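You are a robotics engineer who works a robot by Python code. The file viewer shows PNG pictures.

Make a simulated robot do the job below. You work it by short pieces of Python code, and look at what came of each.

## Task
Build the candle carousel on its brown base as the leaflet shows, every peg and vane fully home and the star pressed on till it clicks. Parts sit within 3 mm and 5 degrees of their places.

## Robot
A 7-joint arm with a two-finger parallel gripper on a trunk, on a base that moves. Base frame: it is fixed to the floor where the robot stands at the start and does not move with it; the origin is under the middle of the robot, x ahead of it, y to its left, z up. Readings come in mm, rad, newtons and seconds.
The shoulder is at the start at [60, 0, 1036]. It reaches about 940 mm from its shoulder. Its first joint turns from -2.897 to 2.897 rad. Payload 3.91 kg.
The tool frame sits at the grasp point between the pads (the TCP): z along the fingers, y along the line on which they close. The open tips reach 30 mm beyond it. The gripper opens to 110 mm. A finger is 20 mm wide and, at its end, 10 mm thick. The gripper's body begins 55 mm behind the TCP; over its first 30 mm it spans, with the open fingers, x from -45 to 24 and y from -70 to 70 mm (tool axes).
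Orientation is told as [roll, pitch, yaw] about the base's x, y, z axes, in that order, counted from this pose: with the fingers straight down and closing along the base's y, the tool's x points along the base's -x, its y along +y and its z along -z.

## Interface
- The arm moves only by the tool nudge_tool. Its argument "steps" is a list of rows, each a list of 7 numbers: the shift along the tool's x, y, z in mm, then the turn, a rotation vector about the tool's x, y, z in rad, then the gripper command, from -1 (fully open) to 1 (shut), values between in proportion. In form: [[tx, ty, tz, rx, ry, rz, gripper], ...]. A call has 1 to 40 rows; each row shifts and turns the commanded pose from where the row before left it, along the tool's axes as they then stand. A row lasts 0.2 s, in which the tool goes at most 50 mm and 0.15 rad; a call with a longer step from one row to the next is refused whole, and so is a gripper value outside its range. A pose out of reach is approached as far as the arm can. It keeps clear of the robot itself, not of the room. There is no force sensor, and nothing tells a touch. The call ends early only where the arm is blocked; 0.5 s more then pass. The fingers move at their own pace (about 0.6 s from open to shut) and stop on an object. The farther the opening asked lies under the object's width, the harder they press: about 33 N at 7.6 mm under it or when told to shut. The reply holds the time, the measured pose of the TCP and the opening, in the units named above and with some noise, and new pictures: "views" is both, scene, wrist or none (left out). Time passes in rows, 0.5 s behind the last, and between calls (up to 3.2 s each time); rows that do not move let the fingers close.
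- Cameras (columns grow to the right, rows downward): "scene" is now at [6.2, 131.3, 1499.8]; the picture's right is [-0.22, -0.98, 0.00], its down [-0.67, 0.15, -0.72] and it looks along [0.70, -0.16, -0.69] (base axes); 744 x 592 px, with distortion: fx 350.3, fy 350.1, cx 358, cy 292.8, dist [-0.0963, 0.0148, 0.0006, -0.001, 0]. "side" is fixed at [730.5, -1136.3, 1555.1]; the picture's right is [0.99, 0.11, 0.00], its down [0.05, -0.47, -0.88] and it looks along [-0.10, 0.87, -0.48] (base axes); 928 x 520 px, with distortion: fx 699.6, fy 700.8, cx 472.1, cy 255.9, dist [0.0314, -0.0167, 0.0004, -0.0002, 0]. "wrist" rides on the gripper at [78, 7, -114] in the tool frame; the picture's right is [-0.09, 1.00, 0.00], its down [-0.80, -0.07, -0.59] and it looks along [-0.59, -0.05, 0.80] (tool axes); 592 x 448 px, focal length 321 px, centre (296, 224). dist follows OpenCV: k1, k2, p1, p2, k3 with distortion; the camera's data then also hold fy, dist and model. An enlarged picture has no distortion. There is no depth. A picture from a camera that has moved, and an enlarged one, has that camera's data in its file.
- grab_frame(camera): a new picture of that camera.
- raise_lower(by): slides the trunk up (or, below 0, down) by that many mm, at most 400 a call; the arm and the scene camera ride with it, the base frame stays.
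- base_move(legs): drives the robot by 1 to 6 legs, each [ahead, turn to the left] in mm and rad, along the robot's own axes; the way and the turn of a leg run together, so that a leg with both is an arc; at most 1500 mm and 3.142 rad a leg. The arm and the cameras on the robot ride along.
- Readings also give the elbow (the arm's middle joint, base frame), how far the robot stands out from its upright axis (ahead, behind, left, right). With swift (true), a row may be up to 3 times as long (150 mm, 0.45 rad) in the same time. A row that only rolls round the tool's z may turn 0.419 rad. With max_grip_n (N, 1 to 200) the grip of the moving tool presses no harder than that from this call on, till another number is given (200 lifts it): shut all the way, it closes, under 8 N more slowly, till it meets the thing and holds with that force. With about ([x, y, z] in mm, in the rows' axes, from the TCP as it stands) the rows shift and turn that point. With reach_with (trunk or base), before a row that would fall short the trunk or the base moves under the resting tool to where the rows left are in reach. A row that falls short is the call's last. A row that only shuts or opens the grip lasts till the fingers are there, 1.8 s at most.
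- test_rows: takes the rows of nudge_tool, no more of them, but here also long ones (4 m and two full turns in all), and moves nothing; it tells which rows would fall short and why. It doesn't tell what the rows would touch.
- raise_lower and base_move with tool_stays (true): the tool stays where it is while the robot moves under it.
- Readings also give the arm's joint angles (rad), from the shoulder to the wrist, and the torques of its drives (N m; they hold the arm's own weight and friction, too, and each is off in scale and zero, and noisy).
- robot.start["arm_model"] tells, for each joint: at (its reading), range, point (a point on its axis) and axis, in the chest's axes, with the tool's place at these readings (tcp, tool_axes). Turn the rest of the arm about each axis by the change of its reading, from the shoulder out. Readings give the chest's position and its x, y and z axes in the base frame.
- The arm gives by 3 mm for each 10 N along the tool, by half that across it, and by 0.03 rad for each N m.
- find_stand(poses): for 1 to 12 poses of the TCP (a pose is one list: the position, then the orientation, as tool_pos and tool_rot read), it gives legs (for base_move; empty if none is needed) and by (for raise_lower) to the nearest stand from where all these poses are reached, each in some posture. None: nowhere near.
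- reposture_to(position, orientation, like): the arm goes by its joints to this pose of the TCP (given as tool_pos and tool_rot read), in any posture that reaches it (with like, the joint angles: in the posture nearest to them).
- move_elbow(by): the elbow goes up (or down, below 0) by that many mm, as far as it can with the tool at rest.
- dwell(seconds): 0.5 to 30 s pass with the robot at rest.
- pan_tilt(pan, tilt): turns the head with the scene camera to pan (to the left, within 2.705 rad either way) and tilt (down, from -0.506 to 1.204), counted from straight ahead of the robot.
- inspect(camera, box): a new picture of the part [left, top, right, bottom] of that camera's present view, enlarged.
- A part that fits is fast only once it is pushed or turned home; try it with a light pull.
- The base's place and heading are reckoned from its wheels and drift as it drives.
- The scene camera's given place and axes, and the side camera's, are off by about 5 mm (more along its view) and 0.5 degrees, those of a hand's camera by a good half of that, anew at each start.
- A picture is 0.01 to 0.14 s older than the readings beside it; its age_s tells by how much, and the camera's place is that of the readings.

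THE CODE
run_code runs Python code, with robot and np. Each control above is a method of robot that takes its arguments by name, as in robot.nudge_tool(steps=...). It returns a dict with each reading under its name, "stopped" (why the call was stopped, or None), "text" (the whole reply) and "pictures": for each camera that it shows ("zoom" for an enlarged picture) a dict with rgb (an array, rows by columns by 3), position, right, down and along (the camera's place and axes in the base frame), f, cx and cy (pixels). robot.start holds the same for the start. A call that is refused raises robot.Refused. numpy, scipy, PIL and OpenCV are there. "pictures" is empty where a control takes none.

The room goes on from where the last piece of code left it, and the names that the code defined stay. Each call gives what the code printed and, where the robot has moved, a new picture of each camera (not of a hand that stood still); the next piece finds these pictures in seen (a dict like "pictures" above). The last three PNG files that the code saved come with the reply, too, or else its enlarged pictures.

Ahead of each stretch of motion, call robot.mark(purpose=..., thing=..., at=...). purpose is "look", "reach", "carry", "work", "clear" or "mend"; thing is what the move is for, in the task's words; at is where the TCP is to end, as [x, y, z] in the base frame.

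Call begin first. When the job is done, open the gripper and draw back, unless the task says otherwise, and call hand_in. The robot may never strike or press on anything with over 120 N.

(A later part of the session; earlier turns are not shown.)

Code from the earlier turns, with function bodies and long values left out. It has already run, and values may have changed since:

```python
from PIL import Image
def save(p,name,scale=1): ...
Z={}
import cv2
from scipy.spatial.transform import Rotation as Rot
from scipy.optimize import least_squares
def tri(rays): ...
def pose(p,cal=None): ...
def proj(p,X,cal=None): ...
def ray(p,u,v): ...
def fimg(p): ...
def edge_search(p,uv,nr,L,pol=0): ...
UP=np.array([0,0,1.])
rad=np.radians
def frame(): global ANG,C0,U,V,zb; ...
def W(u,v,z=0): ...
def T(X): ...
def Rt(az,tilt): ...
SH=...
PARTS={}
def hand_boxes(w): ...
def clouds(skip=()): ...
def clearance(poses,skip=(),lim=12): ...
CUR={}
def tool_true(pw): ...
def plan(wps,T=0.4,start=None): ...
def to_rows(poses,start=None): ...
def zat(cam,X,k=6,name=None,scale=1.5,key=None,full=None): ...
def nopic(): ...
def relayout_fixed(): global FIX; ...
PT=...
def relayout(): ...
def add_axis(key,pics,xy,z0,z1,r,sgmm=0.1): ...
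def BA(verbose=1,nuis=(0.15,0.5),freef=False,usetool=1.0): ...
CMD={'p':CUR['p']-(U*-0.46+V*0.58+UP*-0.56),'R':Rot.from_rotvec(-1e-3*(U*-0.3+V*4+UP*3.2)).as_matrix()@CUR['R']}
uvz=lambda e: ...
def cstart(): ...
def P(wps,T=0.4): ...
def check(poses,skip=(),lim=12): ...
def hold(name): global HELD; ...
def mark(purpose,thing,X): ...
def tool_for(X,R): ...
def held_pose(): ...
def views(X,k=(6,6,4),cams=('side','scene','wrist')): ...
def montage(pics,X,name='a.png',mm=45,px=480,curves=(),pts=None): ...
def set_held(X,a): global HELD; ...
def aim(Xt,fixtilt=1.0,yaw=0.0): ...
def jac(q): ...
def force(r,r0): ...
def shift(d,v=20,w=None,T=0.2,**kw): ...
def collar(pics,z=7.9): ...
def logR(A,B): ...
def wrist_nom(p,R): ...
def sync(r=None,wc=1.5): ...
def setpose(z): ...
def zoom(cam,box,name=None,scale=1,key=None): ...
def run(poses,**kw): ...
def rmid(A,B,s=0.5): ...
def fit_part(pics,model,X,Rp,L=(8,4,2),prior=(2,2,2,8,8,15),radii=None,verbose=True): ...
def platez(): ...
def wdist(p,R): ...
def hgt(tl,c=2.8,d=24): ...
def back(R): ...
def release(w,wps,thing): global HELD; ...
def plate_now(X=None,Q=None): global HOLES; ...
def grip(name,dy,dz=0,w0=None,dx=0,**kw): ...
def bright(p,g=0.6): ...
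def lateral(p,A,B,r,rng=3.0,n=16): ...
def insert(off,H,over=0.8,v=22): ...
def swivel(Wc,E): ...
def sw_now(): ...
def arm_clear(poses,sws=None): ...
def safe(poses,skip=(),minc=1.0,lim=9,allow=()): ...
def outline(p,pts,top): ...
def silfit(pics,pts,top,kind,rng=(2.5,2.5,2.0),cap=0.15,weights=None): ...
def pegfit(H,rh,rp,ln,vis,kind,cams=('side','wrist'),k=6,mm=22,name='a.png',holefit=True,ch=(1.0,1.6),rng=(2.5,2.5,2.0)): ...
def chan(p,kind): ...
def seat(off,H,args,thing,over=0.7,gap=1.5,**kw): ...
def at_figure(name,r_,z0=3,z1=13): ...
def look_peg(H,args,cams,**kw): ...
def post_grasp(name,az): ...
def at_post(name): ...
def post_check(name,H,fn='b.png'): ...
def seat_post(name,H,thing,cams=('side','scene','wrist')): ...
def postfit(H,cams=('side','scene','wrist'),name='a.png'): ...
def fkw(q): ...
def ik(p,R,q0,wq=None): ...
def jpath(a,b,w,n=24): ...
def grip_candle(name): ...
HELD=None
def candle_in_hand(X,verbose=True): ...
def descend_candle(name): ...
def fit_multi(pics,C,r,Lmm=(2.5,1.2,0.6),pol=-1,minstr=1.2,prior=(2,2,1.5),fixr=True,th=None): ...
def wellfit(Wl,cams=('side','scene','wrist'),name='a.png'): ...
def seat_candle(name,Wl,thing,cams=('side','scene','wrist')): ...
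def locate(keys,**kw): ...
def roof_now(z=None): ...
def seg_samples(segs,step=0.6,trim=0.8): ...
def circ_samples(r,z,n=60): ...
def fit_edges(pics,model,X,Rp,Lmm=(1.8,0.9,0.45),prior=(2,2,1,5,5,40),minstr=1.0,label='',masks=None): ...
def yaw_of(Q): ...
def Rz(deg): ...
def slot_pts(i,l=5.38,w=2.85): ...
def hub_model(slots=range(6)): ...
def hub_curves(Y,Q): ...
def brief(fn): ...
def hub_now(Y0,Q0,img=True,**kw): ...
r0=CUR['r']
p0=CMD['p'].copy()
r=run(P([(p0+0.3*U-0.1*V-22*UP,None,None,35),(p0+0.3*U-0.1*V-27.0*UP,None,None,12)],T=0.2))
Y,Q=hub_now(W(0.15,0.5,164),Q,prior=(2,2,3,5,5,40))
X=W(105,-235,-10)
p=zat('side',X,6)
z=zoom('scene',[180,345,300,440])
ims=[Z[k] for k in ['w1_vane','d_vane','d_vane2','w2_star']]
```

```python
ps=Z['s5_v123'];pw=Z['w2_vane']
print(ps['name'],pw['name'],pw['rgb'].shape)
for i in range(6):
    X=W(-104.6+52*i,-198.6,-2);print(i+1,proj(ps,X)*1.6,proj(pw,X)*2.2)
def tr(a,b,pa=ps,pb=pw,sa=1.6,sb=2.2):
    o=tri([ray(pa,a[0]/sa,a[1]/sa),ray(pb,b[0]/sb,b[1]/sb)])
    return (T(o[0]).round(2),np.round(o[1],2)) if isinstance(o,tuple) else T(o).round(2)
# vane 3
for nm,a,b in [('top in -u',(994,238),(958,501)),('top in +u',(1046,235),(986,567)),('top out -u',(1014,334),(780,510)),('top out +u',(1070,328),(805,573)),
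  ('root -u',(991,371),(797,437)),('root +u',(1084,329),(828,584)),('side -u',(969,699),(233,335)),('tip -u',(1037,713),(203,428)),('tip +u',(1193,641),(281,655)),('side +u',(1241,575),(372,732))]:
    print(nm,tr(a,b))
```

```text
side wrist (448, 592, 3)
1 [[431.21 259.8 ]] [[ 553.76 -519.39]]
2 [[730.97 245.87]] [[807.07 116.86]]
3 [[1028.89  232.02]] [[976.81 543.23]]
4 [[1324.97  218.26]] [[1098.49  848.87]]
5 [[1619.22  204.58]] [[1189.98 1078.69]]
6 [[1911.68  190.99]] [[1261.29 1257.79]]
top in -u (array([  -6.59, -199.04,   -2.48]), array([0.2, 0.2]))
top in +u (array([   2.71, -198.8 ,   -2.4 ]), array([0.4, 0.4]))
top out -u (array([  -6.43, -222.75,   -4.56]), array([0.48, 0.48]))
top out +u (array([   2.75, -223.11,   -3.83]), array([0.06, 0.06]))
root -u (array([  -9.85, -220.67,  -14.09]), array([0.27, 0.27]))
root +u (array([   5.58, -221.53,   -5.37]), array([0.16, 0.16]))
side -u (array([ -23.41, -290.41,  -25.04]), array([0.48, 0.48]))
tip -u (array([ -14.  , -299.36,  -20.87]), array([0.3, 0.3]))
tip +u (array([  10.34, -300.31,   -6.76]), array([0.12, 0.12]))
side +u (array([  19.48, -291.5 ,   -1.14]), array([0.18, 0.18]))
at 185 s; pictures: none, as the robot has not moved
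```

```python
for f in [fit_edges,edge_search,fimg,hand_boxes,clearance,arm_clear,plan,to_rows,clouds,yaw_of,Rz,wdist,views,pose,cstart]: brief(f)
print(hand_boxes(16))
```

```text
.append 'fing' -12 a -65 build_tuple 12 b 3 build_tuple build_tuple C1 jump_backwa:to L1 end_for B build_list (('body', (-24, -55, -103), (24, 55, -55)), ('box', (-45, -18, -102), (-24, 18, -58)), ('ring', (-36, -36, -240), (36, 36, -103)), ('cam', (68, -9, -136), (100, 23, -104)), ('brk', (30, -3, -130), (70, 16, -115))) list_extend += =>B; B return_valu 

clearance HELD to_bool pop_jump_if:to L1 tuple skip C1 HELD 0 [] build_tuple + =>skip; clouds skip C1 =>D; build_map =>worst; HELD to_bool pop_jump_if:to L2 PARTS HELD 0 [] [] 0 [] =>s; SH s [] HELD 2 [] .T @ HELD 1 [] + =>hp; cKDTree hp C1 =>tree; enumerate poses C1 get_iter for_iter:to L12 unpack_sequ =>i; unpack_sequ =>p, R; =>w; D .items C0 get_iter for_iter:to L11 unpack_sequ =>k, P; P, p - R @ =>Q, Q; abs Q C1 build_list (200, 200, 270) list_extend compare_op:< .all 1 C1 [] =>Q; len Q C1 to_bool pop_jump_if:to L5 jump_backwa:to L4 hand_boxes w C1 get_iter for_iter:to L8 unpack_sequ =>n; =>a; =>b; sdf_box Q a b C3 .min C0 =>d; d worst .get k, n build_tuple lim build_tuple C2 0 [] compare_op:bool(<) pop_jump_if:to L7 jump_backwa:to L6 round d 1 C2 i build_tuple worst, k n build_tuple []=; jump_backwa:to L6 end_for HELD to_bool pop_jump_if:to L9 jump_backwa:to L4 tree .query Q, lim ('distance_upper_bound',) C2 0 [] .min C0 =>d; d worst .get k 'held' build_tuple lim build_tuple C2 0 [] compare_op:bool(<) pop_jump_if:to L10 jump_backwa:to L4 round d 1 C2 i build_tuple worst, k 'held' build_tuple []=; jump_backwa:to L4 end_for jump_backwa:to L3 end_for worst .items C0 get_iter k v swap build_map swap get_iter for_iter:to L14 unpack_sequ =>k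; =>v; '%s/%s' k % float v 0 [] C1 v 1 [] build_tuple map_add jump_backwa:to L13 end_for swap =>v; =>k; return_valu swap swap =>v; =>k; reraise 

arm_clear sw_now C0 =>s0, sws; copy to_bool pop_jump_if:to L1 s0 30 - s0, s0 30 + build_tuple =>sws; clouds HELD to_bool pop_jump_if:to L2 HELD 0 [] build_tuple jump_forwar:to L3 () C1 =>D; np .vstack D .items C0 get_iter k v swap build_list swap get_iter for_iter:to L5 unpack_sequ =>k, v; v None None 2 build_slice [] list_append jump_backwa:to L4 end_for swap =>v; =>k; C1 =>Pn, Pn; Pn None None build_slice 2 build_tuple [] zb 90 + compare_op:> [] =>Pn; (999,) =>best; enumerate poses C1 get_iter for_iter:to L10 unpack_sequ =>i; unpack_sequ =>p, R; =>w; p, R None None build_slice 2 build_tuple [] 205 * - =>Wc, Wc; SHO - =>a; np .linalg .norm a C1 =>L, a; L /= =>a; UP a, a 2 [] * - =>up, up; np .linalg .norm up C1 /= =>up; np .cross up, a C2 =>lf; np .arccos np .clip 123904 L, L * + 145924 - 704 L * / -1 1 C3 C1 rad 6.2 C1 + =>g; sws get_iter for_iter:to L9 =>s; a unary_negat np .cos g C1 * np .sin g C1 up np .cos rad s C1 C1 * lf np .sin rad s C1 C1 * + * + =>d; np .clip Pn, Wc - d @ 0 350 C3 =>t; np .linalg .norm Pn, Wc - np .outer t d C2 - 1 ('axis',) C2 np .where t 30 compare_op:< t 270 compare_op:> | 55 43 C3 - =>dist; dist .min C0 best 0 [] compare_op:bool(<) pop_jump_if:to L8 jump_backwa:to L7 round float dist .min C0 C1 1 C2 i round float s C1 C1 build_tuple =>best; jump_backwa:to L7 end_for jump_backwa:to L6 end_for best return_valu swap swap =>v; =>k; reraise 

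plan start copy to_bool pop_jump_if:to L1 CUR 'p' [] CUR 'R' [] CUR 'w' [] build_tuple unpack_sequ =>p, R; =>w; 0.01 =>dt; p build_list =>P; Rot .from_matrix R C1 .as_quat C0 build_list =>Q, w; build_list =>Wd; wps get_iter for_iter:to L7 unpack_sequ =>p1, R1; =>w1, v; np .array p1 float C2 =>p1, R1; pop_jump_if:to L3 R jump_forwar:to L4 R1 =>R1, w1; pop_jump_if:to L5 w jump_forwar:to L6 w1 =>w1; Rot .from_matrix R1, R .T @ C1 .as_rotvec C0 =>rv; abs R .T rv @ 2 [] C1 0.98 np .linalg .norm rv C1 * compare_op:> =>vert; max np .linalg .norm p1, p - C1 v / np .linalg .norm rv C1 0.72 / dt C3 =>dur; int np .ceil dur dt / C1 C1 =>n; np .arange 1 n 1 + C2 n / =>s; P list p np .outer s p1, p - C2 + C1 += =>P, Q; list Rot .from_rotvec np .outer s rv C2 C1 Rot .from_matrix R C1 * .as_quat C0 C1 += =>Q, Wd; list w s w1, w - * + C1 += =>Wd; p1, R1 w1 =>w, R; =>p; jump_backwa:to L2 end_for np .array Q C1 =>Q; range 1 len Q C1 C2 get_iter for_iter:to L10 =>i; Q i [] Q i 1 - [] @ 0 compare_op:bool(<) pop_jump_if:to L9 jump_backwa:to L8 Q i copy copy [] -1 *= swap swap []=; jump_backwa:to L8 end_for np .c_ P, Q Wd build_tuple [] =>A; max 1 int T, dt / C1 C2 =>m; np .vstack np .repeat A None 1 binary_slic m 0 C3 A np .repeat A -1 None binary_slic m 0 C3 build_list C1 =>A; np .array range 8 C1 get_iter j swap build_list swap get_iter for_iter:to L12 =>j; np .convolve A None None build_slice j build_tuple [] np .ones m C1 m / 'valid' C3 list_append jump_backwa:to L11 end_for swap =>j; C1 .T 1 None binary_slic =>A; max 1 int np .ceil len A C1 2 - dt * 0.2 / 0.1 - C1 C1 C2 =>n; np .linspace 0 len A C1 1 - n 1 + C3 1 None binary_slic =>idx; np .array range 8 C1 get_iter j swap build_list swap get_iter for_iter:to L14 =>j; np .interp idx np .arange len A C1 C1 A None None build_slice j build_tuple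 [] C3 list_append jump_backwa:to L13 end_for swap =>j; C1 .T =>A; A get_iter a swap build_list swap get_iter for_iter:to L16 =>a; a None 3 binary_slic Rot .from_quat a 3 7 binary_slic C1 .as_matrix C0 a 7 [] build_tuple list_append jump_backwa:to L15 end_for swap =>a; return_valu swap swap =>j; reraise swap swap =>j; reraise swap swap =>a; reraise 

to_rows start copy to_bool pop_jump_if:to L1 CUR 'p' [] CUR 'R' [] build_tuple unpack_sequ =>p, R; build_list =>rows; poses get_iter for_iter:to L5 unpack_sequ =>p1, R1; =>w; rows .append np .r_ R .T p1, p - @ Rot .from_matrix R .T R1 @ C1 .as_rotvec C0 np .clip 1 w 55 / - -1 1 C3 build_tuple [] get_iter x swap build_list swap get_iter for_iter:to L4 =>x; float x C1 list_append jump_backwa:to L3 end_for swap =>x; C1 p1, R1 =>R, p; jump_backwa:to L2 end_for rows return_valu swap swap =>x; reraise 

clouds PARTS .items C0 get_iter k s X R swap build_map swap get_iter for_iter:to L3 unpack_sequ =>k; unpack_sequ =>s, X; =>R, k; skip contains_op pop_jump_if:to L2 jump_backwa:to L1 k SH s [] R .T @ X + map_add jump_backwa:to L1 end_for =>D; =>X; =>s; =>k; =>R; D .update FIX .items C0 get_iter k v swap build_map swap get_iter for_iter:to L6 unpack_sequ =>k, v; k, skip contains_op pop_jump_if:to L5 jump_backwa:to L4 k, v map_add jump_backwa:to L4 end_for swap =>v; =>k; C1 D return_valu swap swap =>R; =>X; =>s; =>k; reraise swap swap =>v; =>k; reraise 

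yaw_of np .degrees np .arctan2 Q None None build_slice 0 build_tuple [] V @ Q None None build_slice 0 build_tuple [] U @ C2 C1 return_valu 

Rz Rot .from_euler 'z' ANG rad deg C1 + C2 .as_matrix C0 return_valu 

wdist round float np .linalg .norm p, R None None build_slice 2 build_tuple [] 205 * - SHO - C1 C1 C1 return_valu 

views zip cams, k C2 get_iter c kk swap build_list swap get_iter for_iter:to L2 unpack_sequ =>c, kk; zat c, X kk C3 list_append jump_backwa:to L1 end_for swap =>kk; =>c; return_valu swap swap =>kk; =>c; reraise 

pose cal copy to_bool pop_jump_if:to L1 CAL =>cal; 'Rn' p contains_op pop_jump_if:to L2 camR p C1 p 'Rn' []=; p 'Rn' [] =>Rn, cal; p 'cam' [] [] =>c; Rn Rot .from_rotvec c 3 None binary_slic 0.001 * C1 .as_matrix C0 @ =>R; np .array p 'position' [] C1 Rn, c None 3 binary_slic @ + =>o; p 'epoch' [] 0 compare_op:bool(==) pop_jump_if:to L3 p 'cam' [] 'side' compare_op:bool(!=) pop_jump_if:to L3 EPOCH 0 compare_op:bool(>) pop_jump_if:to L3 Rot .from_rotvec 0 0 cal 'odo' [] 2 [] 0.001 * build_list C1 .as_matrix C0 =>Q, Q; R @ =>R, Q; o @ np .r_ cal 'odo' [] None 2 binary_slic 0 build_tuple [] + =>o; o, R build_tuple return_valu 

cstart CMD 'p' [] CMD 'R' [] CUR 'w' [] build_tuple return_valu 

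[('tip', (-10, 8.0, 3), (10, 18.0, 30)), ('fing', (-12, 8.0, -65), (12, 23.0, 3)), ('tip', (-10, -18.0, 3), (10, -8.0, 30)), ('fing', (-12, -23.0, -65), (12, -8.0, 3)), ('body', (-24, -55, -103), (24, 55, -55)), ('box', (-45, -18, -102), (-24, 18, -58)), ('ring', (-36, -36, -240), (36, 36, -103)), ('cam', (68, -9, -136), (100, 23, -104)), ('brk', (30, -3, -130), (70, 16, -115))]
at 185 s; pictures: none, as the robot has not moved
```

```python
VG=dict(Lb=24.5,wb=5.0,hb=15.0,zc=7.5,t=2.5,x0=22.3,s0=9.0,x1=92.0,s1=25.0,x2=101.0,s2=14.0,ang=30.0,tx0=2.0,tx1=12.0,tw=2.5,tl=12.0,ch=1.0)
def blade_poly(g,side=1):
    a=rad(g['ang']);e=np.array([0,np.cos(a),np.sin(a)]);n=np.array([0,-np.sin(a),np.cos(a)])
    return np.array([np.array([x,0,g['zc']])+s*e+side*g['t']/2*n for x,s in[(g['x0'],-g['s0']),(g['x1'],-g['s1']),(g['x2'],-g['s2']),(g['x2'],g['s2']),(g['x1'],g['s1']),(g['x0'],g['s0'])]])
def box_segs(a,b):
    S=[]
    for ax in range(3):
        o=[i for i in range(3) if i!=ax]
        for c1 in(a,b):
            for c2 in(a,b):
                p=np.zeros(3);p[o[0]]=c1[o[0]];p[o[1]]=c2[o[1]];q=p.copy();p[ax]=a[ax];q[ax]=b[ax];S.append((p,q))
    return S
def vane_segs(g,tab=False,bev=0.2):
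    S=[]
    for side in(1,-1):
        B=blade_poly(g,side);S+=[(B[i],B[i+1],'blade%d'%side) for i in range(5)]
    S+=[(a,b,'block') for a,b in box_segs([bev,-g['wb']+bev,bev],[g['Lb']-bev,g['wb']-bev,g['hb']-bev])]
    if tab: S+=[(a,b,'tab') for a,b in box_segs([g['tx0'],-g['tw'],-g['tl']+g['ch']],[g['tx1'],g['tw'],0]) if not(a[2]==0 and b[2]==0)]
    return S
def samples(S,ns=None,step=1.5,trim=1.2):
    Pm=[];Tm=[];K=[];nn=[]
    for i,(a,b,k) in enumerate(S):
        L=np.linalg.norm(b-a);n=ns[i] if ns else int(np.clip((L-2*trim)/(step if k.startswith('blade') else step/2.5),3,30));nn.append(n)
        t=(b-a)/L;s=np.linspace(min(trim,L/4),L-min(trim,L/4),n);Pm+=list(a+np.outer(s,t));Tm+=[t]*n;K+=[k]*n
    return np.array(Pm),np.array(Tm),np.array(K),nn
def hit_box(Pl,Cl,a,b,eps=0.0):
    """is the sight line from points Pl to the camera Cl cut by the box a..b (same frame)"""
    a=np.array(a,float)+eps;b=np.array(b,float)-eps;D=Cl-Pl;D=np.where(abs(D)<1e-9,1e-9,D)
    t1=(a-Pl)/D;t2=(b-Pl)/D;lo=np.minimum(t1,t2).max(1);hi=np.maximum(t1,t2).min(1)
    return (hi>np.maximum(lo,0))&(lo<1)
def hit_convex(Pl,Cl,pts,eps=0.0):
    from scipy.spatial import ConvexHull
    E=ConvexHull(pts).equations;D=Cl-Pl;num=-(Pl@E[:,:3].T+E[:,3]+eps);den=D@E[:,:3].T;den=np.where(abs(den)<1e-9,1e-9,den);t=num/den
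    lo=np.where(den<0,t,-1e9).max(1);hi=np.where(den>0,t,1e9).min(1)
    return (hi>np.maximum(lo,0))&(lo<1)
def hit_vane(Pw,Cw,X,Rp,g,eps=0.3):
    Pl=(Pw-X)@Rp;Cl=(Cw-X)@Rp
    return hit_box(Pl,Cl,[0,-g['wb'],0],[g['Lb'],g['wb'],g['hb']],eps+0.1)|hit_box(Pl,Cl,[g['tx0'],-g['tw'],-g['tl']],[g['tx1'],g['tw'],0.5],eps/3)|hit_convex(Pl,Cl,np.vstack([blade_poly(g,1),blade_poly(g,-1)]),eps/4)
def hit_hand(Pw,Cw,hand,cam,m=0.8):
    if hand is None: return np.zeros(len(Pw),bool)
    p,R,w=hand;Pl=(Pw-p)@R;Cl=(Cw-p)@R;h=np.zeros(len(Pw),bool)
    for n,a,b in hand_boxes(w):
        if cam=='wrist' and n in('cam','brk','ring'): continue
        if cam=='wrist' and n=='body': a,b=(-24,-70,-103),(24,70,-55)
        h|=hit_box(Pl,Cl,a,b,-m)
    return h
def inpic(p,uv,m=4):
    H,Wd=p['rgb'].shape[:2];return (uv[:,0]>m)&(uv[:,0]<Wd-m)&(uv[:,1]>m)&(uv[:,1]<H-m)
def find_edges(p,Pw,Tw,Lmm):
    uv=proj(p,Pw);t=proj(p,Pw+0.3*Tw)-uv;ln=np.linalg.norm(t,axis=1);t/=ln[:,None]+1e-9;nr=np.c_[-t[:,1],t[:,0]]
    o,R=pose(p);sc=p['f']/np.median((Pw-o)@R[:,2]);off,st=edge_search(p,uv,nr,max(2,int(round(Lmm*sc))))
    return uv+nr*off[:,None],nr,st,sc,inpic(p,uv)&(ln>0.3*sc*0.25)
def vane_vis(p,Pw,X,Rp,g,hand=None,others=(),occ=None):
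    Cw=pose(p)[0];v=~hit_vane(Pw,Cw,X,Rp,g)&~hit_hand(Pw,Cw,hand,p['cam'])
    for Xo,Ro in others: v&=~hit_vane(Pw,Cw,Xo,Ro,g,-1.0)
    if occ is not None: v&=~occ(Pw,Cw)
    return v
def dR(x): return Rot.from_rotvec(np.array(x)*1e-3).as_matrix()
def draw_vane(p,X,Rp,g,hand=None,others=(),tab=True,occ=None):
    Pm,Tm,K,_=samples(vane_segs(g,tab,0),step=1.5,trim=0.01);Pw=Pm@Rp.T+X;return Pw[vane_vis(p,Pw,X,Rp,g,hand,others,occ)]
def dots(p,Pw,scale=1.6,col=(0,255,255),im=None):
    if im is None: im=cv2.resize(p['rgb'],None,fx=scale,fy=scale,interpolation=cv2.INTER_CUBIC)
    for q in proj(p,Pw)*scale-0.5: cv2.circle(im,(int(q[0]*16),int(q[1]*16)),14,col,-1,cv2.LINE_AA,4)
    return im
def Rv(yaw,droop=0,roll=0): return Rz(yaw)@Rot.from_euler('yx',[rad(droop),rad(roll)]).as_matrix()
VP={i:(W(-105.9+52*(i-1),-198.0,-17.4),Rv(-90,3)) for i in range(1,7)}
for nm,fn,sc in[('s5_v123','a.png',1.6),('w2_vane','b.png',2.2),('w1_vane','c.png',2.2)]:
    p=Z[nm];im=None
    for i in VP: im=dots(p,draw_vane(p,*VP[i],VG,tab=False),sc,im=im)
    Image.fromarray(im).save(fn)
```

```text
at 185 s; pictures: a.png, b.png, c.png
```

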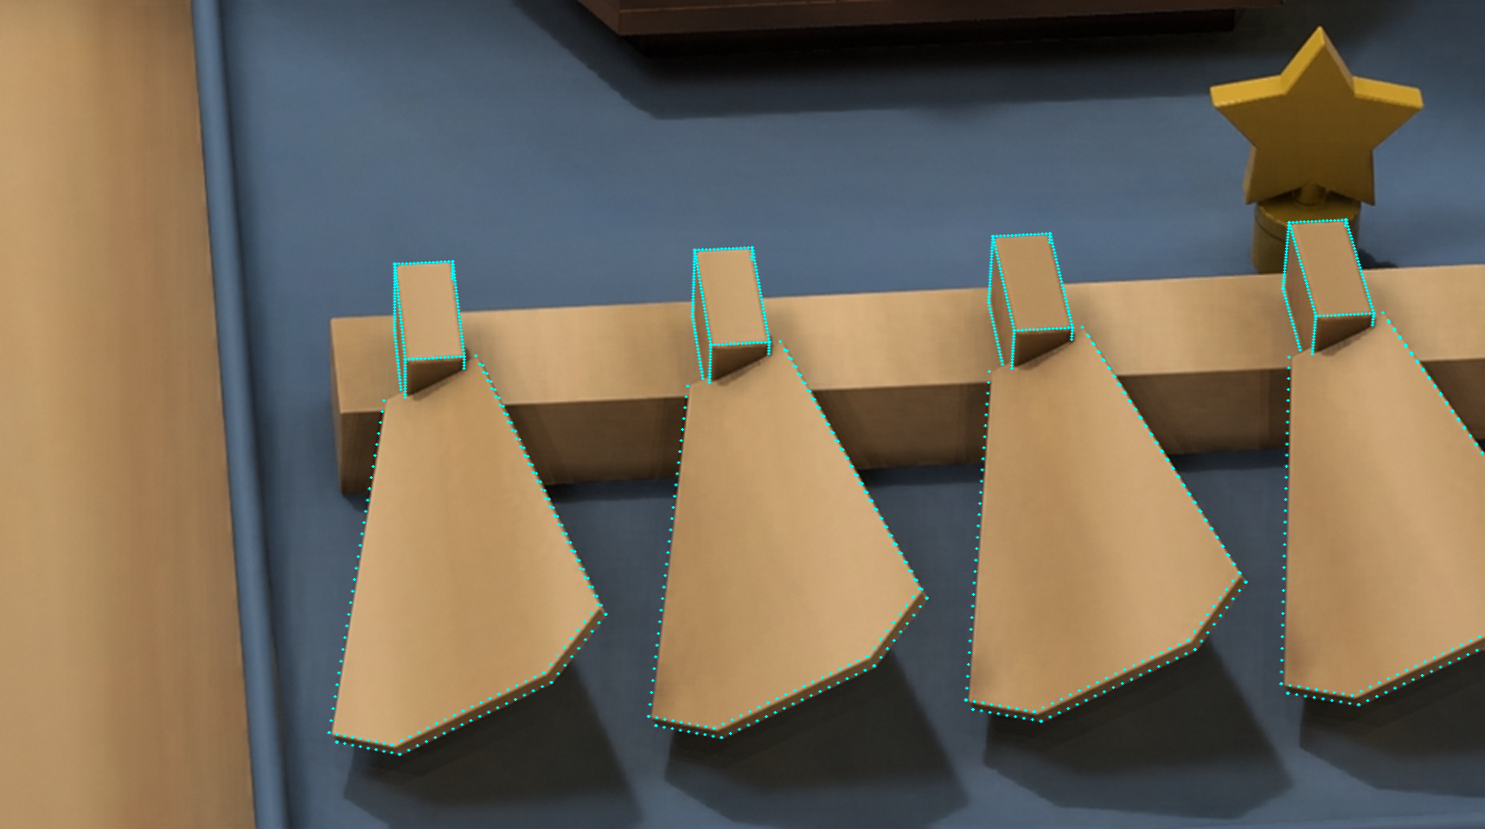

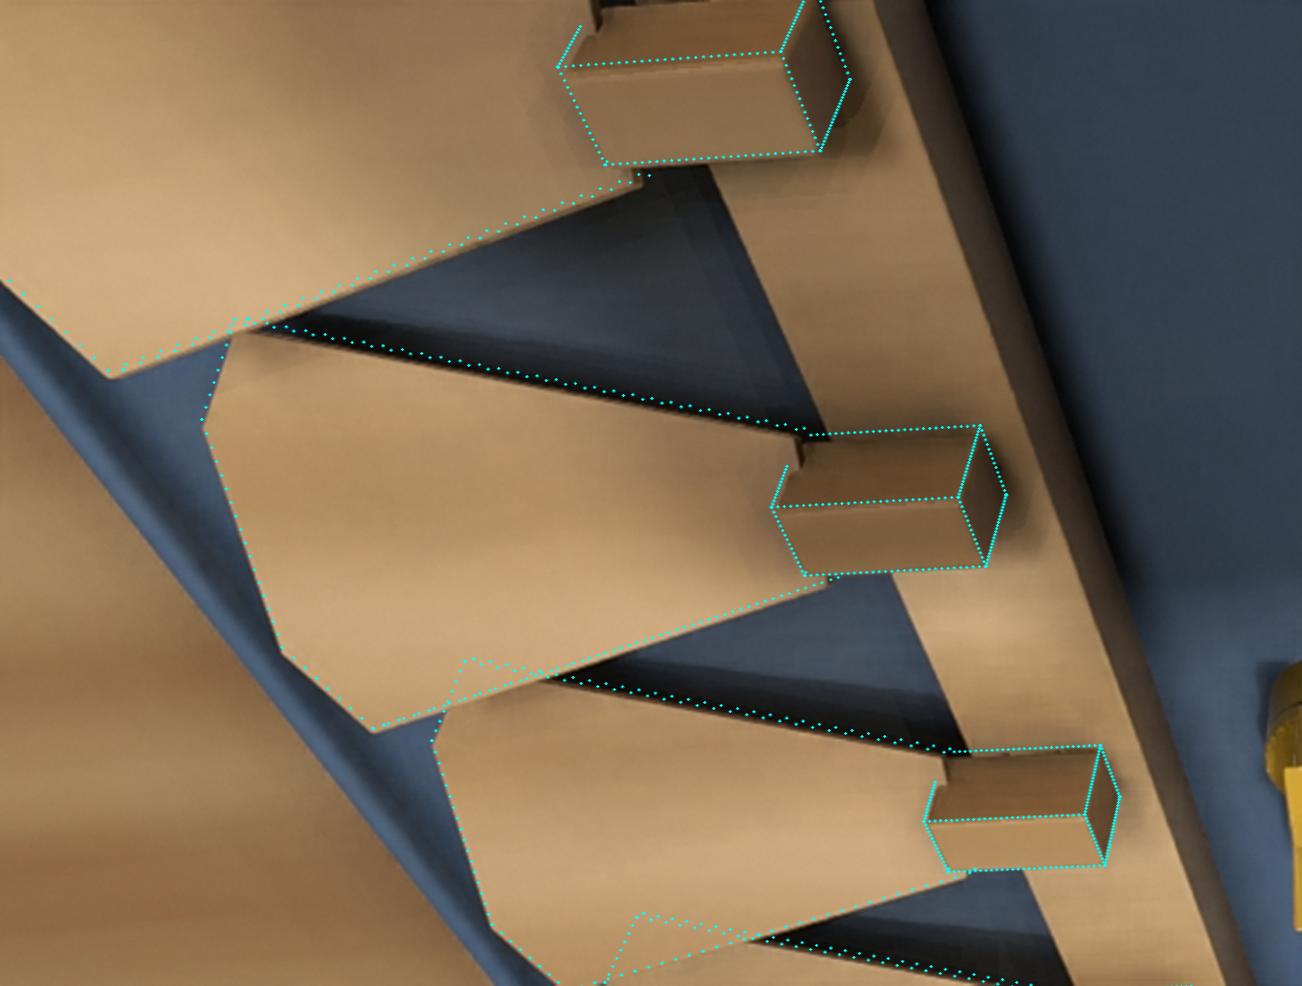

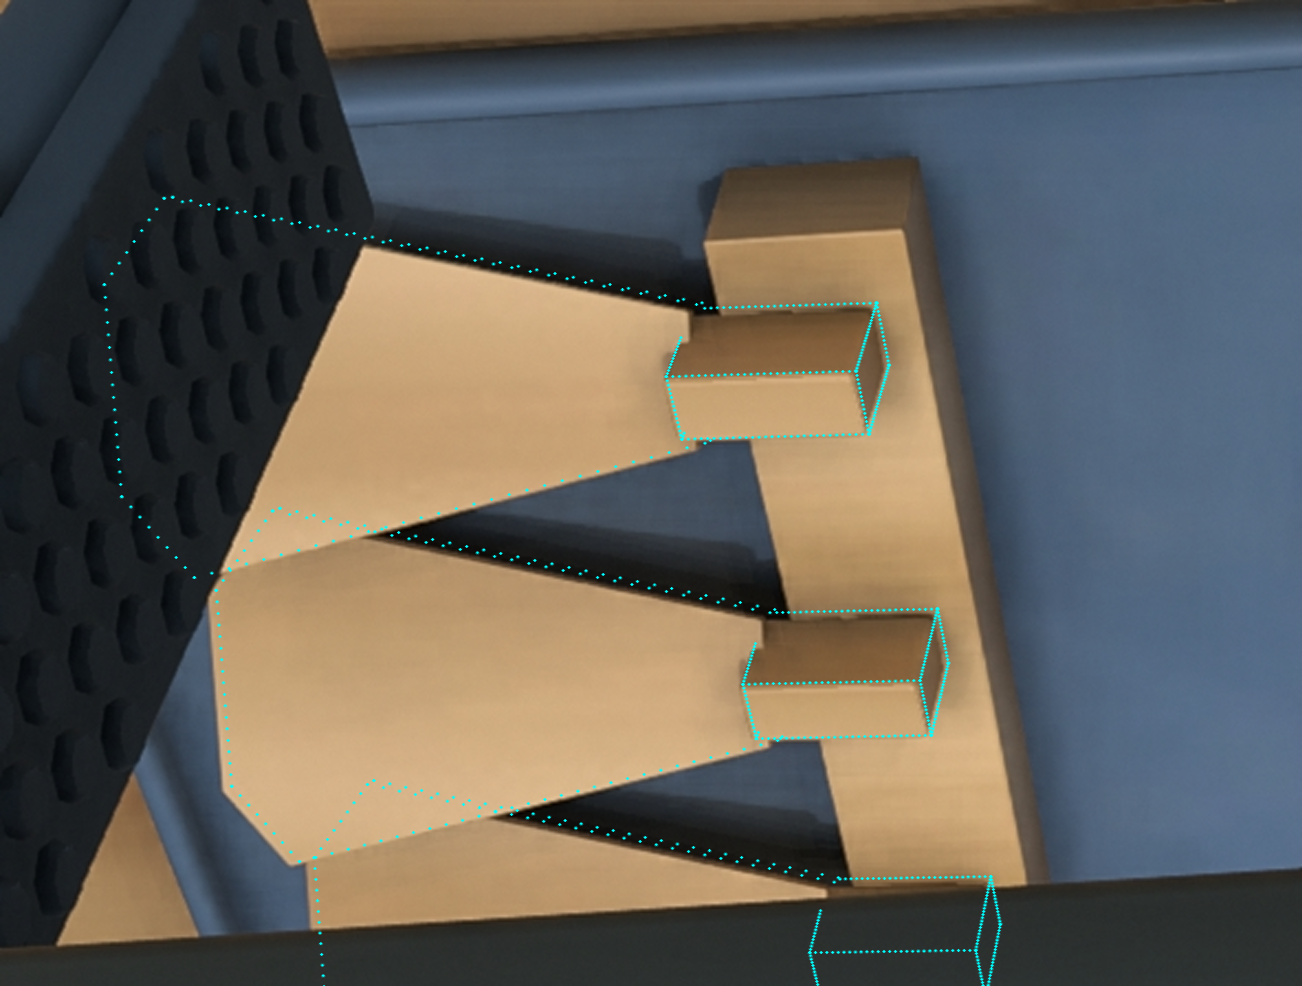

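```python
def joint_fit(obs,VP,g,keys,Ls=(1.6,1.0,0.6,0.5),tab=False,shiftable=('wrist',),pprior=(3,3,3,60,60,60)):
    """obs: list of (pic, vane id, hand, maskfn)"""
    g=dict(g);VP=dict(VP);ids=sorted({o[1] for o in obs});pics=[]
    for o in obs:
        if o[0]['cam'] in shiftable and not any(o[0] is q for q in pics): pics.append(o[0])
    sh=np.zeros((len(pics),3));pi=lambda p:next((i for i,q in enumerate(pics) if q is p),None)
    for L in Ls:
        Pm,Tm,K,ns=samples(vane_segs(g,tab));D=[]
        for p,i,hand,mf in obs:
            X,Rp=VP[i];j=pi(p);d=sh[j] if j is not None else 0
            Pw=Pm@Rp.T+X+d;E,nr,st,sc,ok=find_edges(p,Pw,Tm@Rp.T,L)
            ok&=vane_vis(p,Pw,X+d,Rp,g,hand,[VP[k] for k in VP if k!=i and abs(k-i)==1])&(st>1.0)
            if mf is not None: ok&=mf(proj(p,Pw))
            D.append((p,i,j,E,nr,ok,sc))
        def mk(x):
            g2=dict(g);g2.update({k:g[k]+x[n] for n,k in enumerate(keys)});o=len(keys)
            V2={i:(VP[i][0]+x[o+6*n:o+6*n+3],dR(x[o+6*n+3:o+6*n+6])@VP[i][1]) for n,i in enumerate(ids)}
            return g2,V2,sh+x[o+6*len(ids):].reshape(-1,3)
        def res(x):
            g2,V2,s2=mk(x);P2=samples(vane_segs(g2,tab),ns)[0];out=[]
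            for p,i,j,E,nr,ok,sc in D:
                X,Rp=V2[i];out.append(((proj(p,P2[ok]@Rp.T+X+(s2[j] if j is not None else 0))-E[ok])*nr[ok]).sum(1)/sc/0.12)
            return np.r_[np.concatenate(out),x[:len(keys)]/1.0,(x[len(keys):len(keys)+6*len(ids)].reshape(-1,6)/pprior).ravel(),s2.ravel()/0.5]
        so=least_squares(res,np.zeros(len(keys)+6*len(ids)+3*len(pics)),loss='cauchy',f_scale=1.0,max_nfev=15);g,V2,sh=mk(so.x);VP.update(V2)
    print({k:round(float(v),2) for k,v in g.items()},'shifts',[uvz(s).round(2) for s in sh],'med',np.median(abs(so.fun))*0.12)
    for i in ids: print(i,vdesc(*VP[i]))
    return g,VP
def vdesc(X,Rp): return '%s yaw %.2f droop %.2f roll %.2f'%(T(X).round(2),yaw_of(Rp),-np.degrees(np.arcsin(Rp[2,0])),np.degrees(np.arcsin(Rp[2,1])))
m1=lambda uv:(uv[:,1]<385)&(uv[:,0]>175-(uv[:,1]-100)*0.45)
obs=[(Z['s5_v123'],i,None,None) for i in(1,2,3,4)]+[(Z['s5_v456'],i,None,None) for i in(3,4,5,6)]+[(Z['w2_vane'],i,None,None) for i in(2,3,4)]+[(Z['w1_vane'],i,None,m1) for i in(1,2)]+[(Z['w2_star'],i,None,None) for i in(4,5)]
VG2,VP2=joint_fit(obs,VP,VG,['Lb','wb','hb','zc','t','s0','s1','x1','x2','s2','ang'])
for nm,fn,sc in[('s5_v456','a.png',1.6),('w2_vane','b.png',2.2)]:
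    p=Z[nm];im=None
    for i in VP: im=dots(p,draw_vane(p,*VP2[i],VG2,tab=False),sc,im=im)
    Image.fromarray(im).save(fn)
```

```text
{'Lb': 24.84, 'wb': 4.91, 'hb': 15.16, 'zc': 8.7, 't': -0.0, 'x0': 22.3, 's0': 8.86, 'x1': 92.89, 's1': 24.94, 'x2': 101.94, 's2': 13.98, 'ang': 29.51, 'tx0': 2.0, 'tx1': 12.0, 'tw': 2.5, 'tl': 12.0, 'ch': 1.0} shifts [array([ 1.27, -0.22, -1.08]), array([ 0.23, -0.14,  0.18]), array([-0.07,  0.42,  0.41])] med 0.07492933196638488
1 [-105.97 -198.04  -17.45] yaw -90.13 droop 2.82 roll 0.06
2 [ -53.91 -198.13  -17.34] yaw -90.18 droop 2.84 roll 0.28
3 [  -1.88 -198.11  -17.4 ] yaw -90.23 droop 2.88 roll 0.39
4 [  50.17 -198.04  -17.43] yaw -90.26 droop 2.91 roll 0.42
5 [ 102.18 -198.02  -17.56] yaw -90.24 droop 2.87 roll 0.47
6 [ 154.58 -197.09  -18.18] yaw -90.27 droop 3.00 roll 0.67
at 185 s; pictures: a.png, b.png
```

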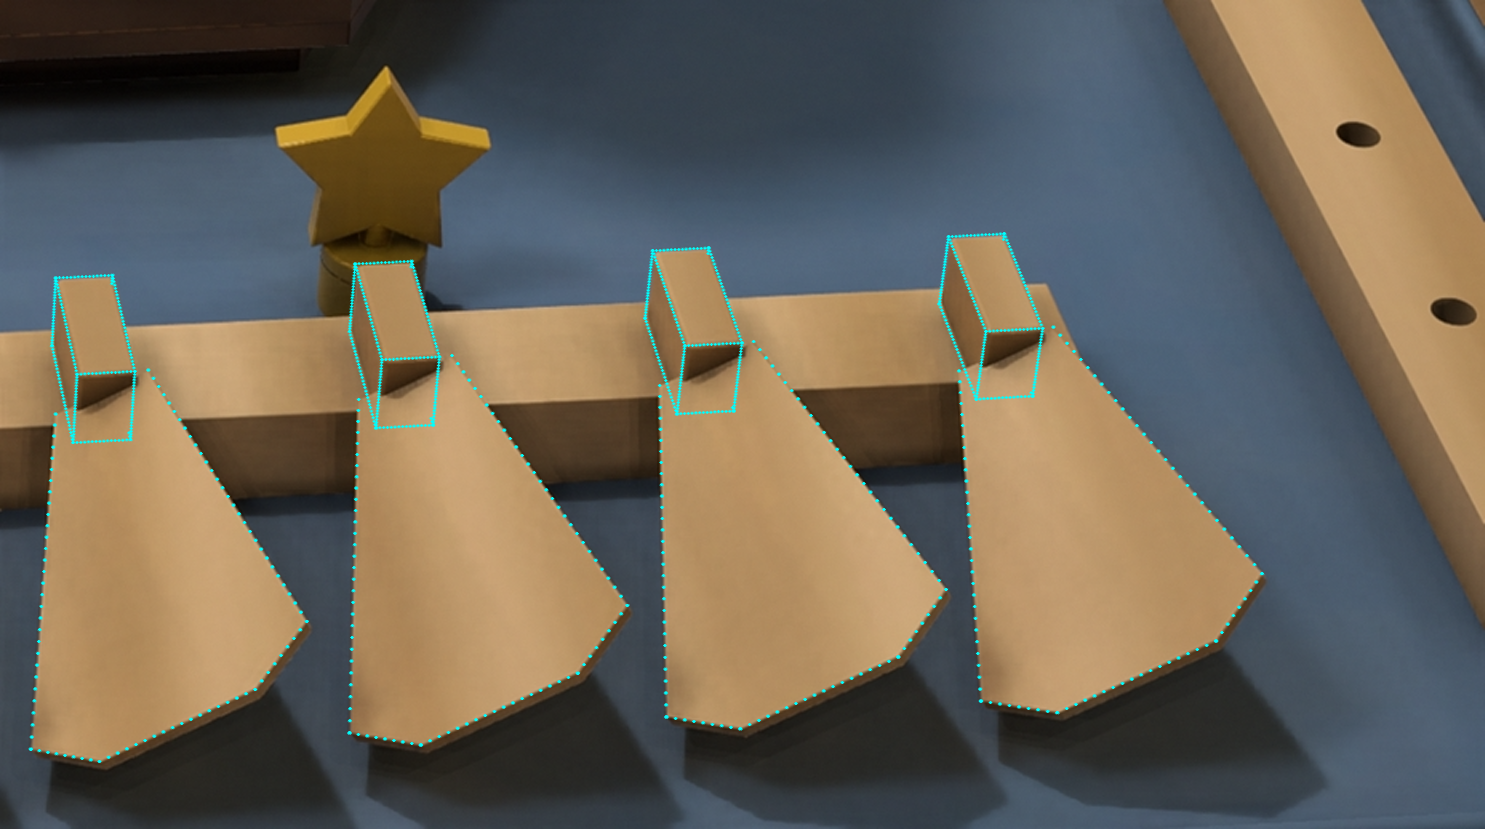

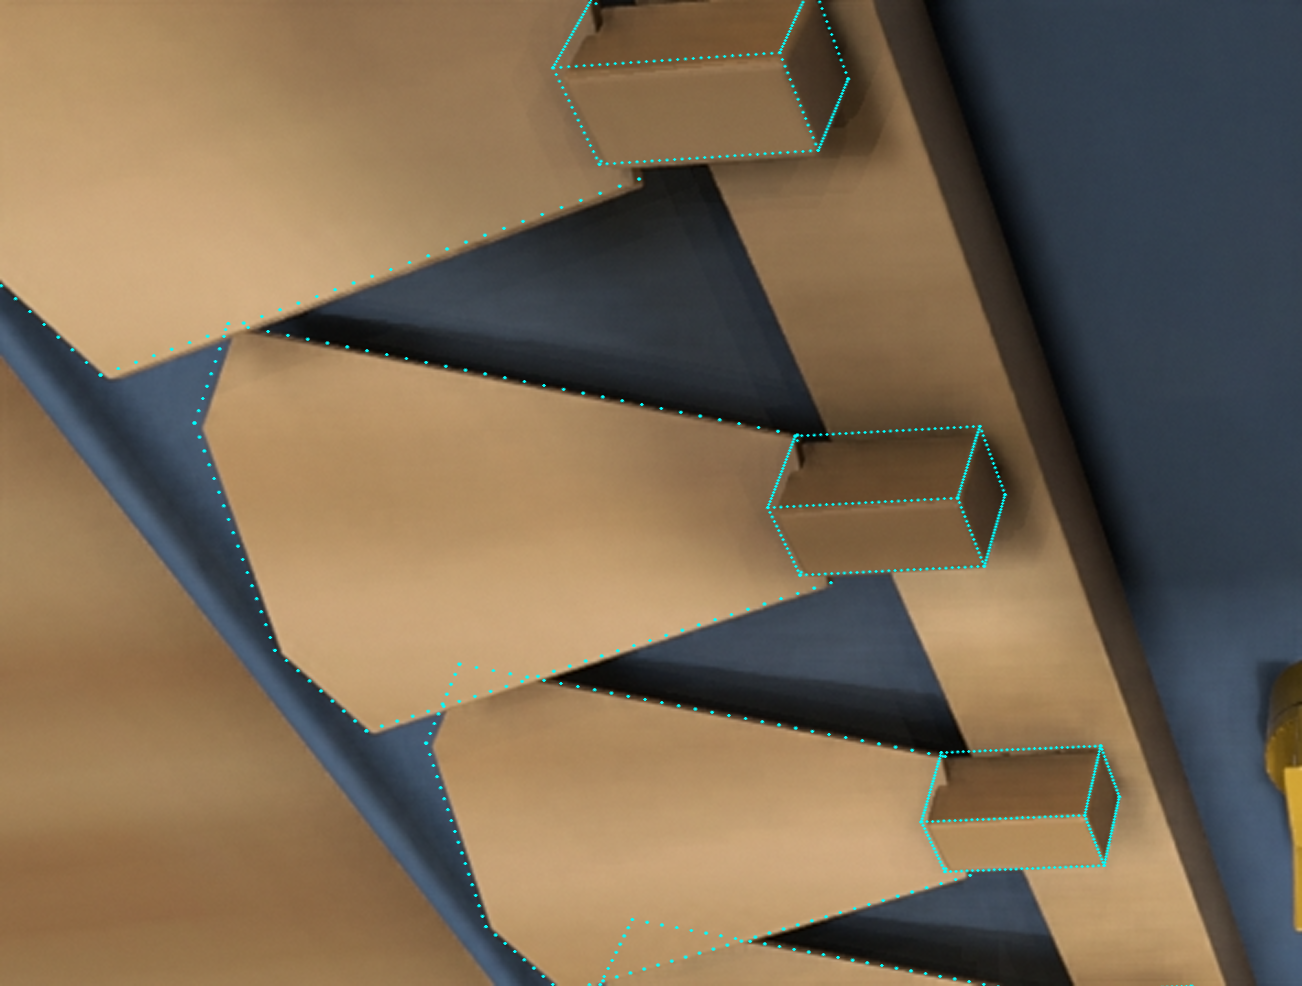

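```python
VG=dict(VG2);VG.update(t=2.4,zc=7.5,hb=15.0,Lb=24.5,wb=5.0,ang=30.0,x0=22.8,s0=9.0,s1=25.0,s2=14.0,x1=92.6,x2=101.6)
for i in range(1,7):
    VP[i]=(W(-105.95+52.04*(i-1),-198.2,-17.4),Rv(-90.2,2.9));PT['vane%d'%i]=('vane',tuple(T(VP[i][0])),-90.2)
# exact point cloud for the clearance test
def pc_box(a,b,s=2.0):
    g=[np.linspace(a[i],b[i],max(2,int(np.ceil((b[i]-a[i])/s))+1)) for i in range(3)];G=np.array(np.meshgrid(*g)).reshape(3,-1).T
    return G[(np.isclose(G,a)|np.isclose(G,b)).any(1)]
def vane_cloud(g):
    B=blade_poly(g,1);pts=[]
    for x in np.r_[np.arange(g['x0'],g['x2'],3.0),g['x1'],g['x2']]:
        s=np.interp(x,[g['x0'],g['x1'],g['x2']],[g['s0'],g['s1'],g['s2']])
        for t in np.linspace(-s,s,int(s/1.6)+2):
            for sd in(1,-1): pts.append([x,t*0.866-sd*0.6,g['zc']+t*0.5+sd*1.04])
    return np.vstack([pts,pc_box([0,-5,0],[g['Lb'],5,g['hb']]),pc_box([g['tx0'],-g['tw'],-g['tl']],[g['tx1'],g['tw'],0])])
SH['vane']=vane_cloud(VG)
PT['hub']=('hub',(0.3,0.5,164.5),-29.85);PT['star']=('star',(56.8,-167,-36),0)
def relay():
    relayout()
    for i in VP: PARTS['vane%d'%i]=('vane',VP[i][0],VP[i][1])
relay()
def vgrasp(i,rev=False,x=10.5,z=33.5):
    X,Rp=VP[i];R=Rp@(np.diag([1.,-1,-1]) if rev else np.diag([-1.,1,-1]));return X+Rp@np.array([x,0,z]),R
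G,Rg=vgrasp(6);print(T(G),np.round(logR(Rg,Rt(-90.2,-2.9)),1),wdist(G,Rg))
p0=CMD['p'].copy();Rc=CMD['R'].copy();pre=G-Rg[:,2]*20
wps=[(p0+32*UP,Rc,96,90),(W(70,-120,205),rmid(Rc,Rg,0.6),50,220),(pre+45*UP,Rg,28,220),(pre,Rg,28,110)]
H0=HELD;HELD=None
poses=[(p0,Rc,96)]+plan(wps,start=(p0,Rc,96),T=0.3)
ok=safe(poses);HELD=H0
if ok:
    r=release(96,wps,'the red hub')
```

```text
[ 154.21 -210.38   15.53] [-0. -0.  0.] 712
clear {'hub/tip': (6.3, 1)} arm (71.1, 13, 34) sw 4 | every row is in reach
t 188.6 n 14 stop None TCP [ 153.5 -211.3   35.5] err [-1.3  0.2 -0. ] mrad [1. 3. 5.] w 28.6 q [ 0.44  1.19 -0.22  0.67  0.26  1.32  0.99]
at 189 s; pictures: scene, wrist, side
```

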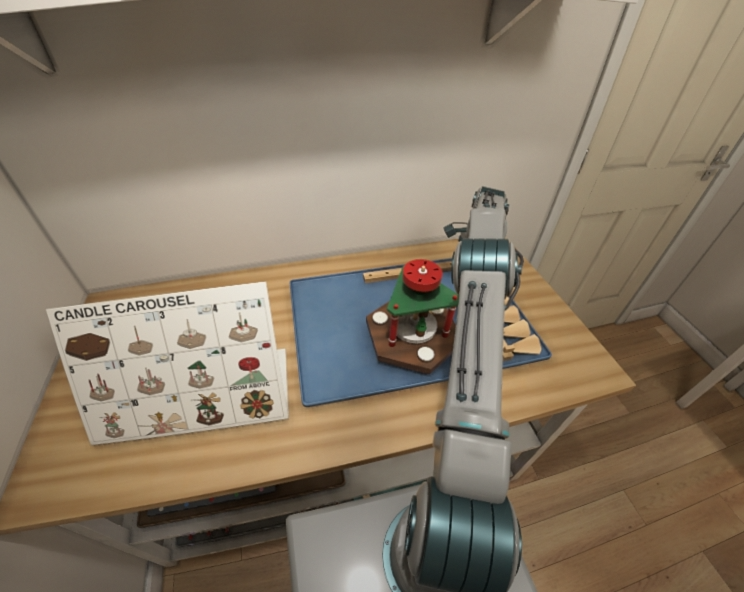

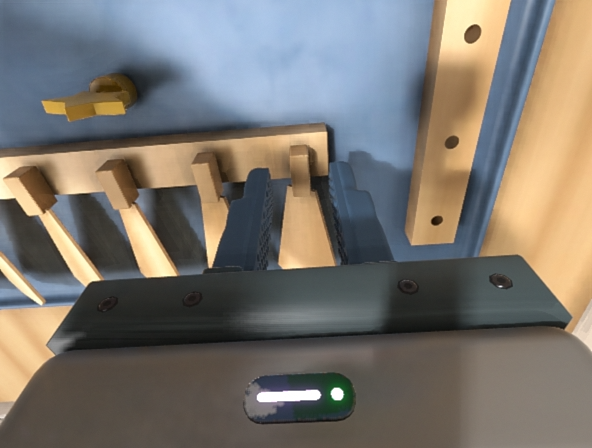

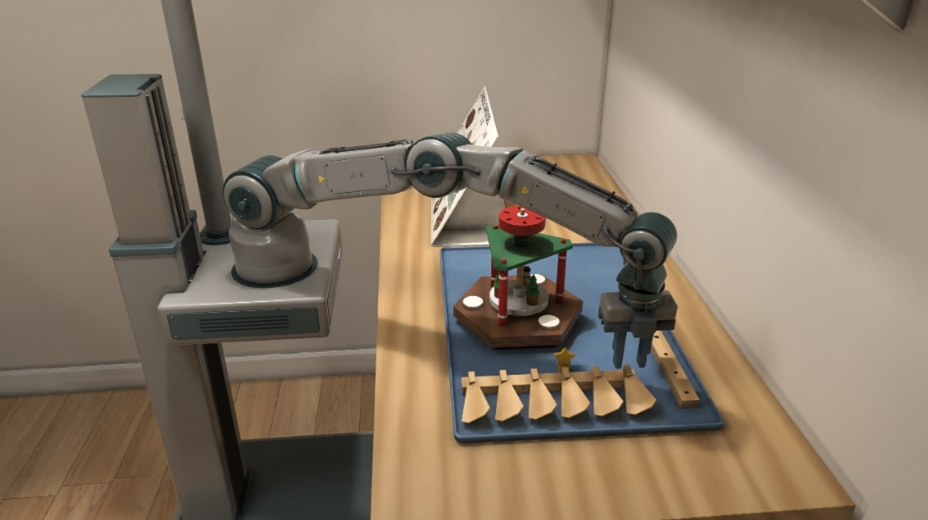

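```python
Y,Q=hub_now(W(0.3,0.5,164.5),Rz(-29.85))
def hand_now(): return (CUR['p'],CUR['R'],CUR['r']['gripper_width'])
X6=VP[6][0]+VP[6][1]@np.array([15,0,8])
Z['w6_v6']=zat('wrist',X6,4);Z['s6_v6']=zat('side',X6+35*-V,6);Z['w6_star']=zat('wrist',W(56.8,-167,-8),4);Z['w6_v45']=zat('wrist',W(76,-235,-10),3)
def fit_vane(pics,X,Rp,g=None,hand=None,others=(),tab=False,Ls=(1.6,0.9,0.5),prior=(2,2,2,40,40,40),occ=None,label='',kinds=None,wts=None):
    g=g or VG;Pm,Tm,K,ns=samples(vane_segs(g,tab));X0,R0=X,Rp
    for L in Ls:
        D=[]
        for p in pics:
            Pw=Pm@Rp.T+X;E,nr,st,sc,ok=find_edges(p,Pw,Tm@Rp.T,L)
            ok&=vane_vis(p,Pw,X,Rp,g,hand,others,occ)&(st>1.0)
            up=(pose(p)[0]-X)@Rp@np.array([0,-0.5,0.866])>0
            if L>0.6: ok&=K!=('blade-1' if up else 'blade1')
            if kinds: ok&=np.isin(K,kinds)
            D.append((p,E,nr,ok,sc))
        def res(x,parts=False):
            o=[((proj(p,Pm[ok]@(dR(x[3:])@R0).T+X0+x[:3])-E[ok])*nr[ok]).sum(1)/sc/0.15 if ok.any() else np.zeros(0) for p,E,nr,ok,sc in D]
            return o if parts else np.r_[np.concatenate(o),x/prior]
        so=least_squares(res,np.r_[X-X0,Rot.from_matrix(Rp@R0.T).as_rotvec()*1e3],loss='cauchy',f_scale=1.0);X=X0+so.x[:3];Rp=dR(so.x[3:])@R0
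    print(' ',label,vdesc(X,Rp),[(p['name'][:2],int((abs(e)<1.3).sum()),len(e)) for p,e in zip(pics,res(so.x,True))])
    return X,Rp
Xv,Rv6=fit_vane([Z['w6_v6'],Z['s6_v6']],*VP[6],hand=hand_now(),label='vane6')
print('in tool',((Xv-CUR['p'])@CUR['R']).round(2),'wrist only',((Xv-tool_true(Z['w6_v6'])[0])@tool_true(Z['w6_v6'])[1]).round(2))
Image.fromarray(dots(Z['w6_v6'],draw_vane(Z['w6_v6'],Xv,Rv6,VG,hand_now(),tab=False),2.0)).save('b.png')
save(Z['w6_star'],'c.png',2)
```

```text
hub [  0.43   0.65 164.67] axis [0. 0.] yaw -29.85 inl [('si', 288), ('sc', 329)] of 336
  vane6 [ 154.31 -198.05  -17.37] yaw -89.86 droop 2.93 roll 0.43 [('wr', 79, 141), ('si', 215, 264)]
in tool [10.49  0.95 53.46] wrist only [10.49  0.95 53.46]
at 189 s; pictures: a.png, b.png, c.png
```

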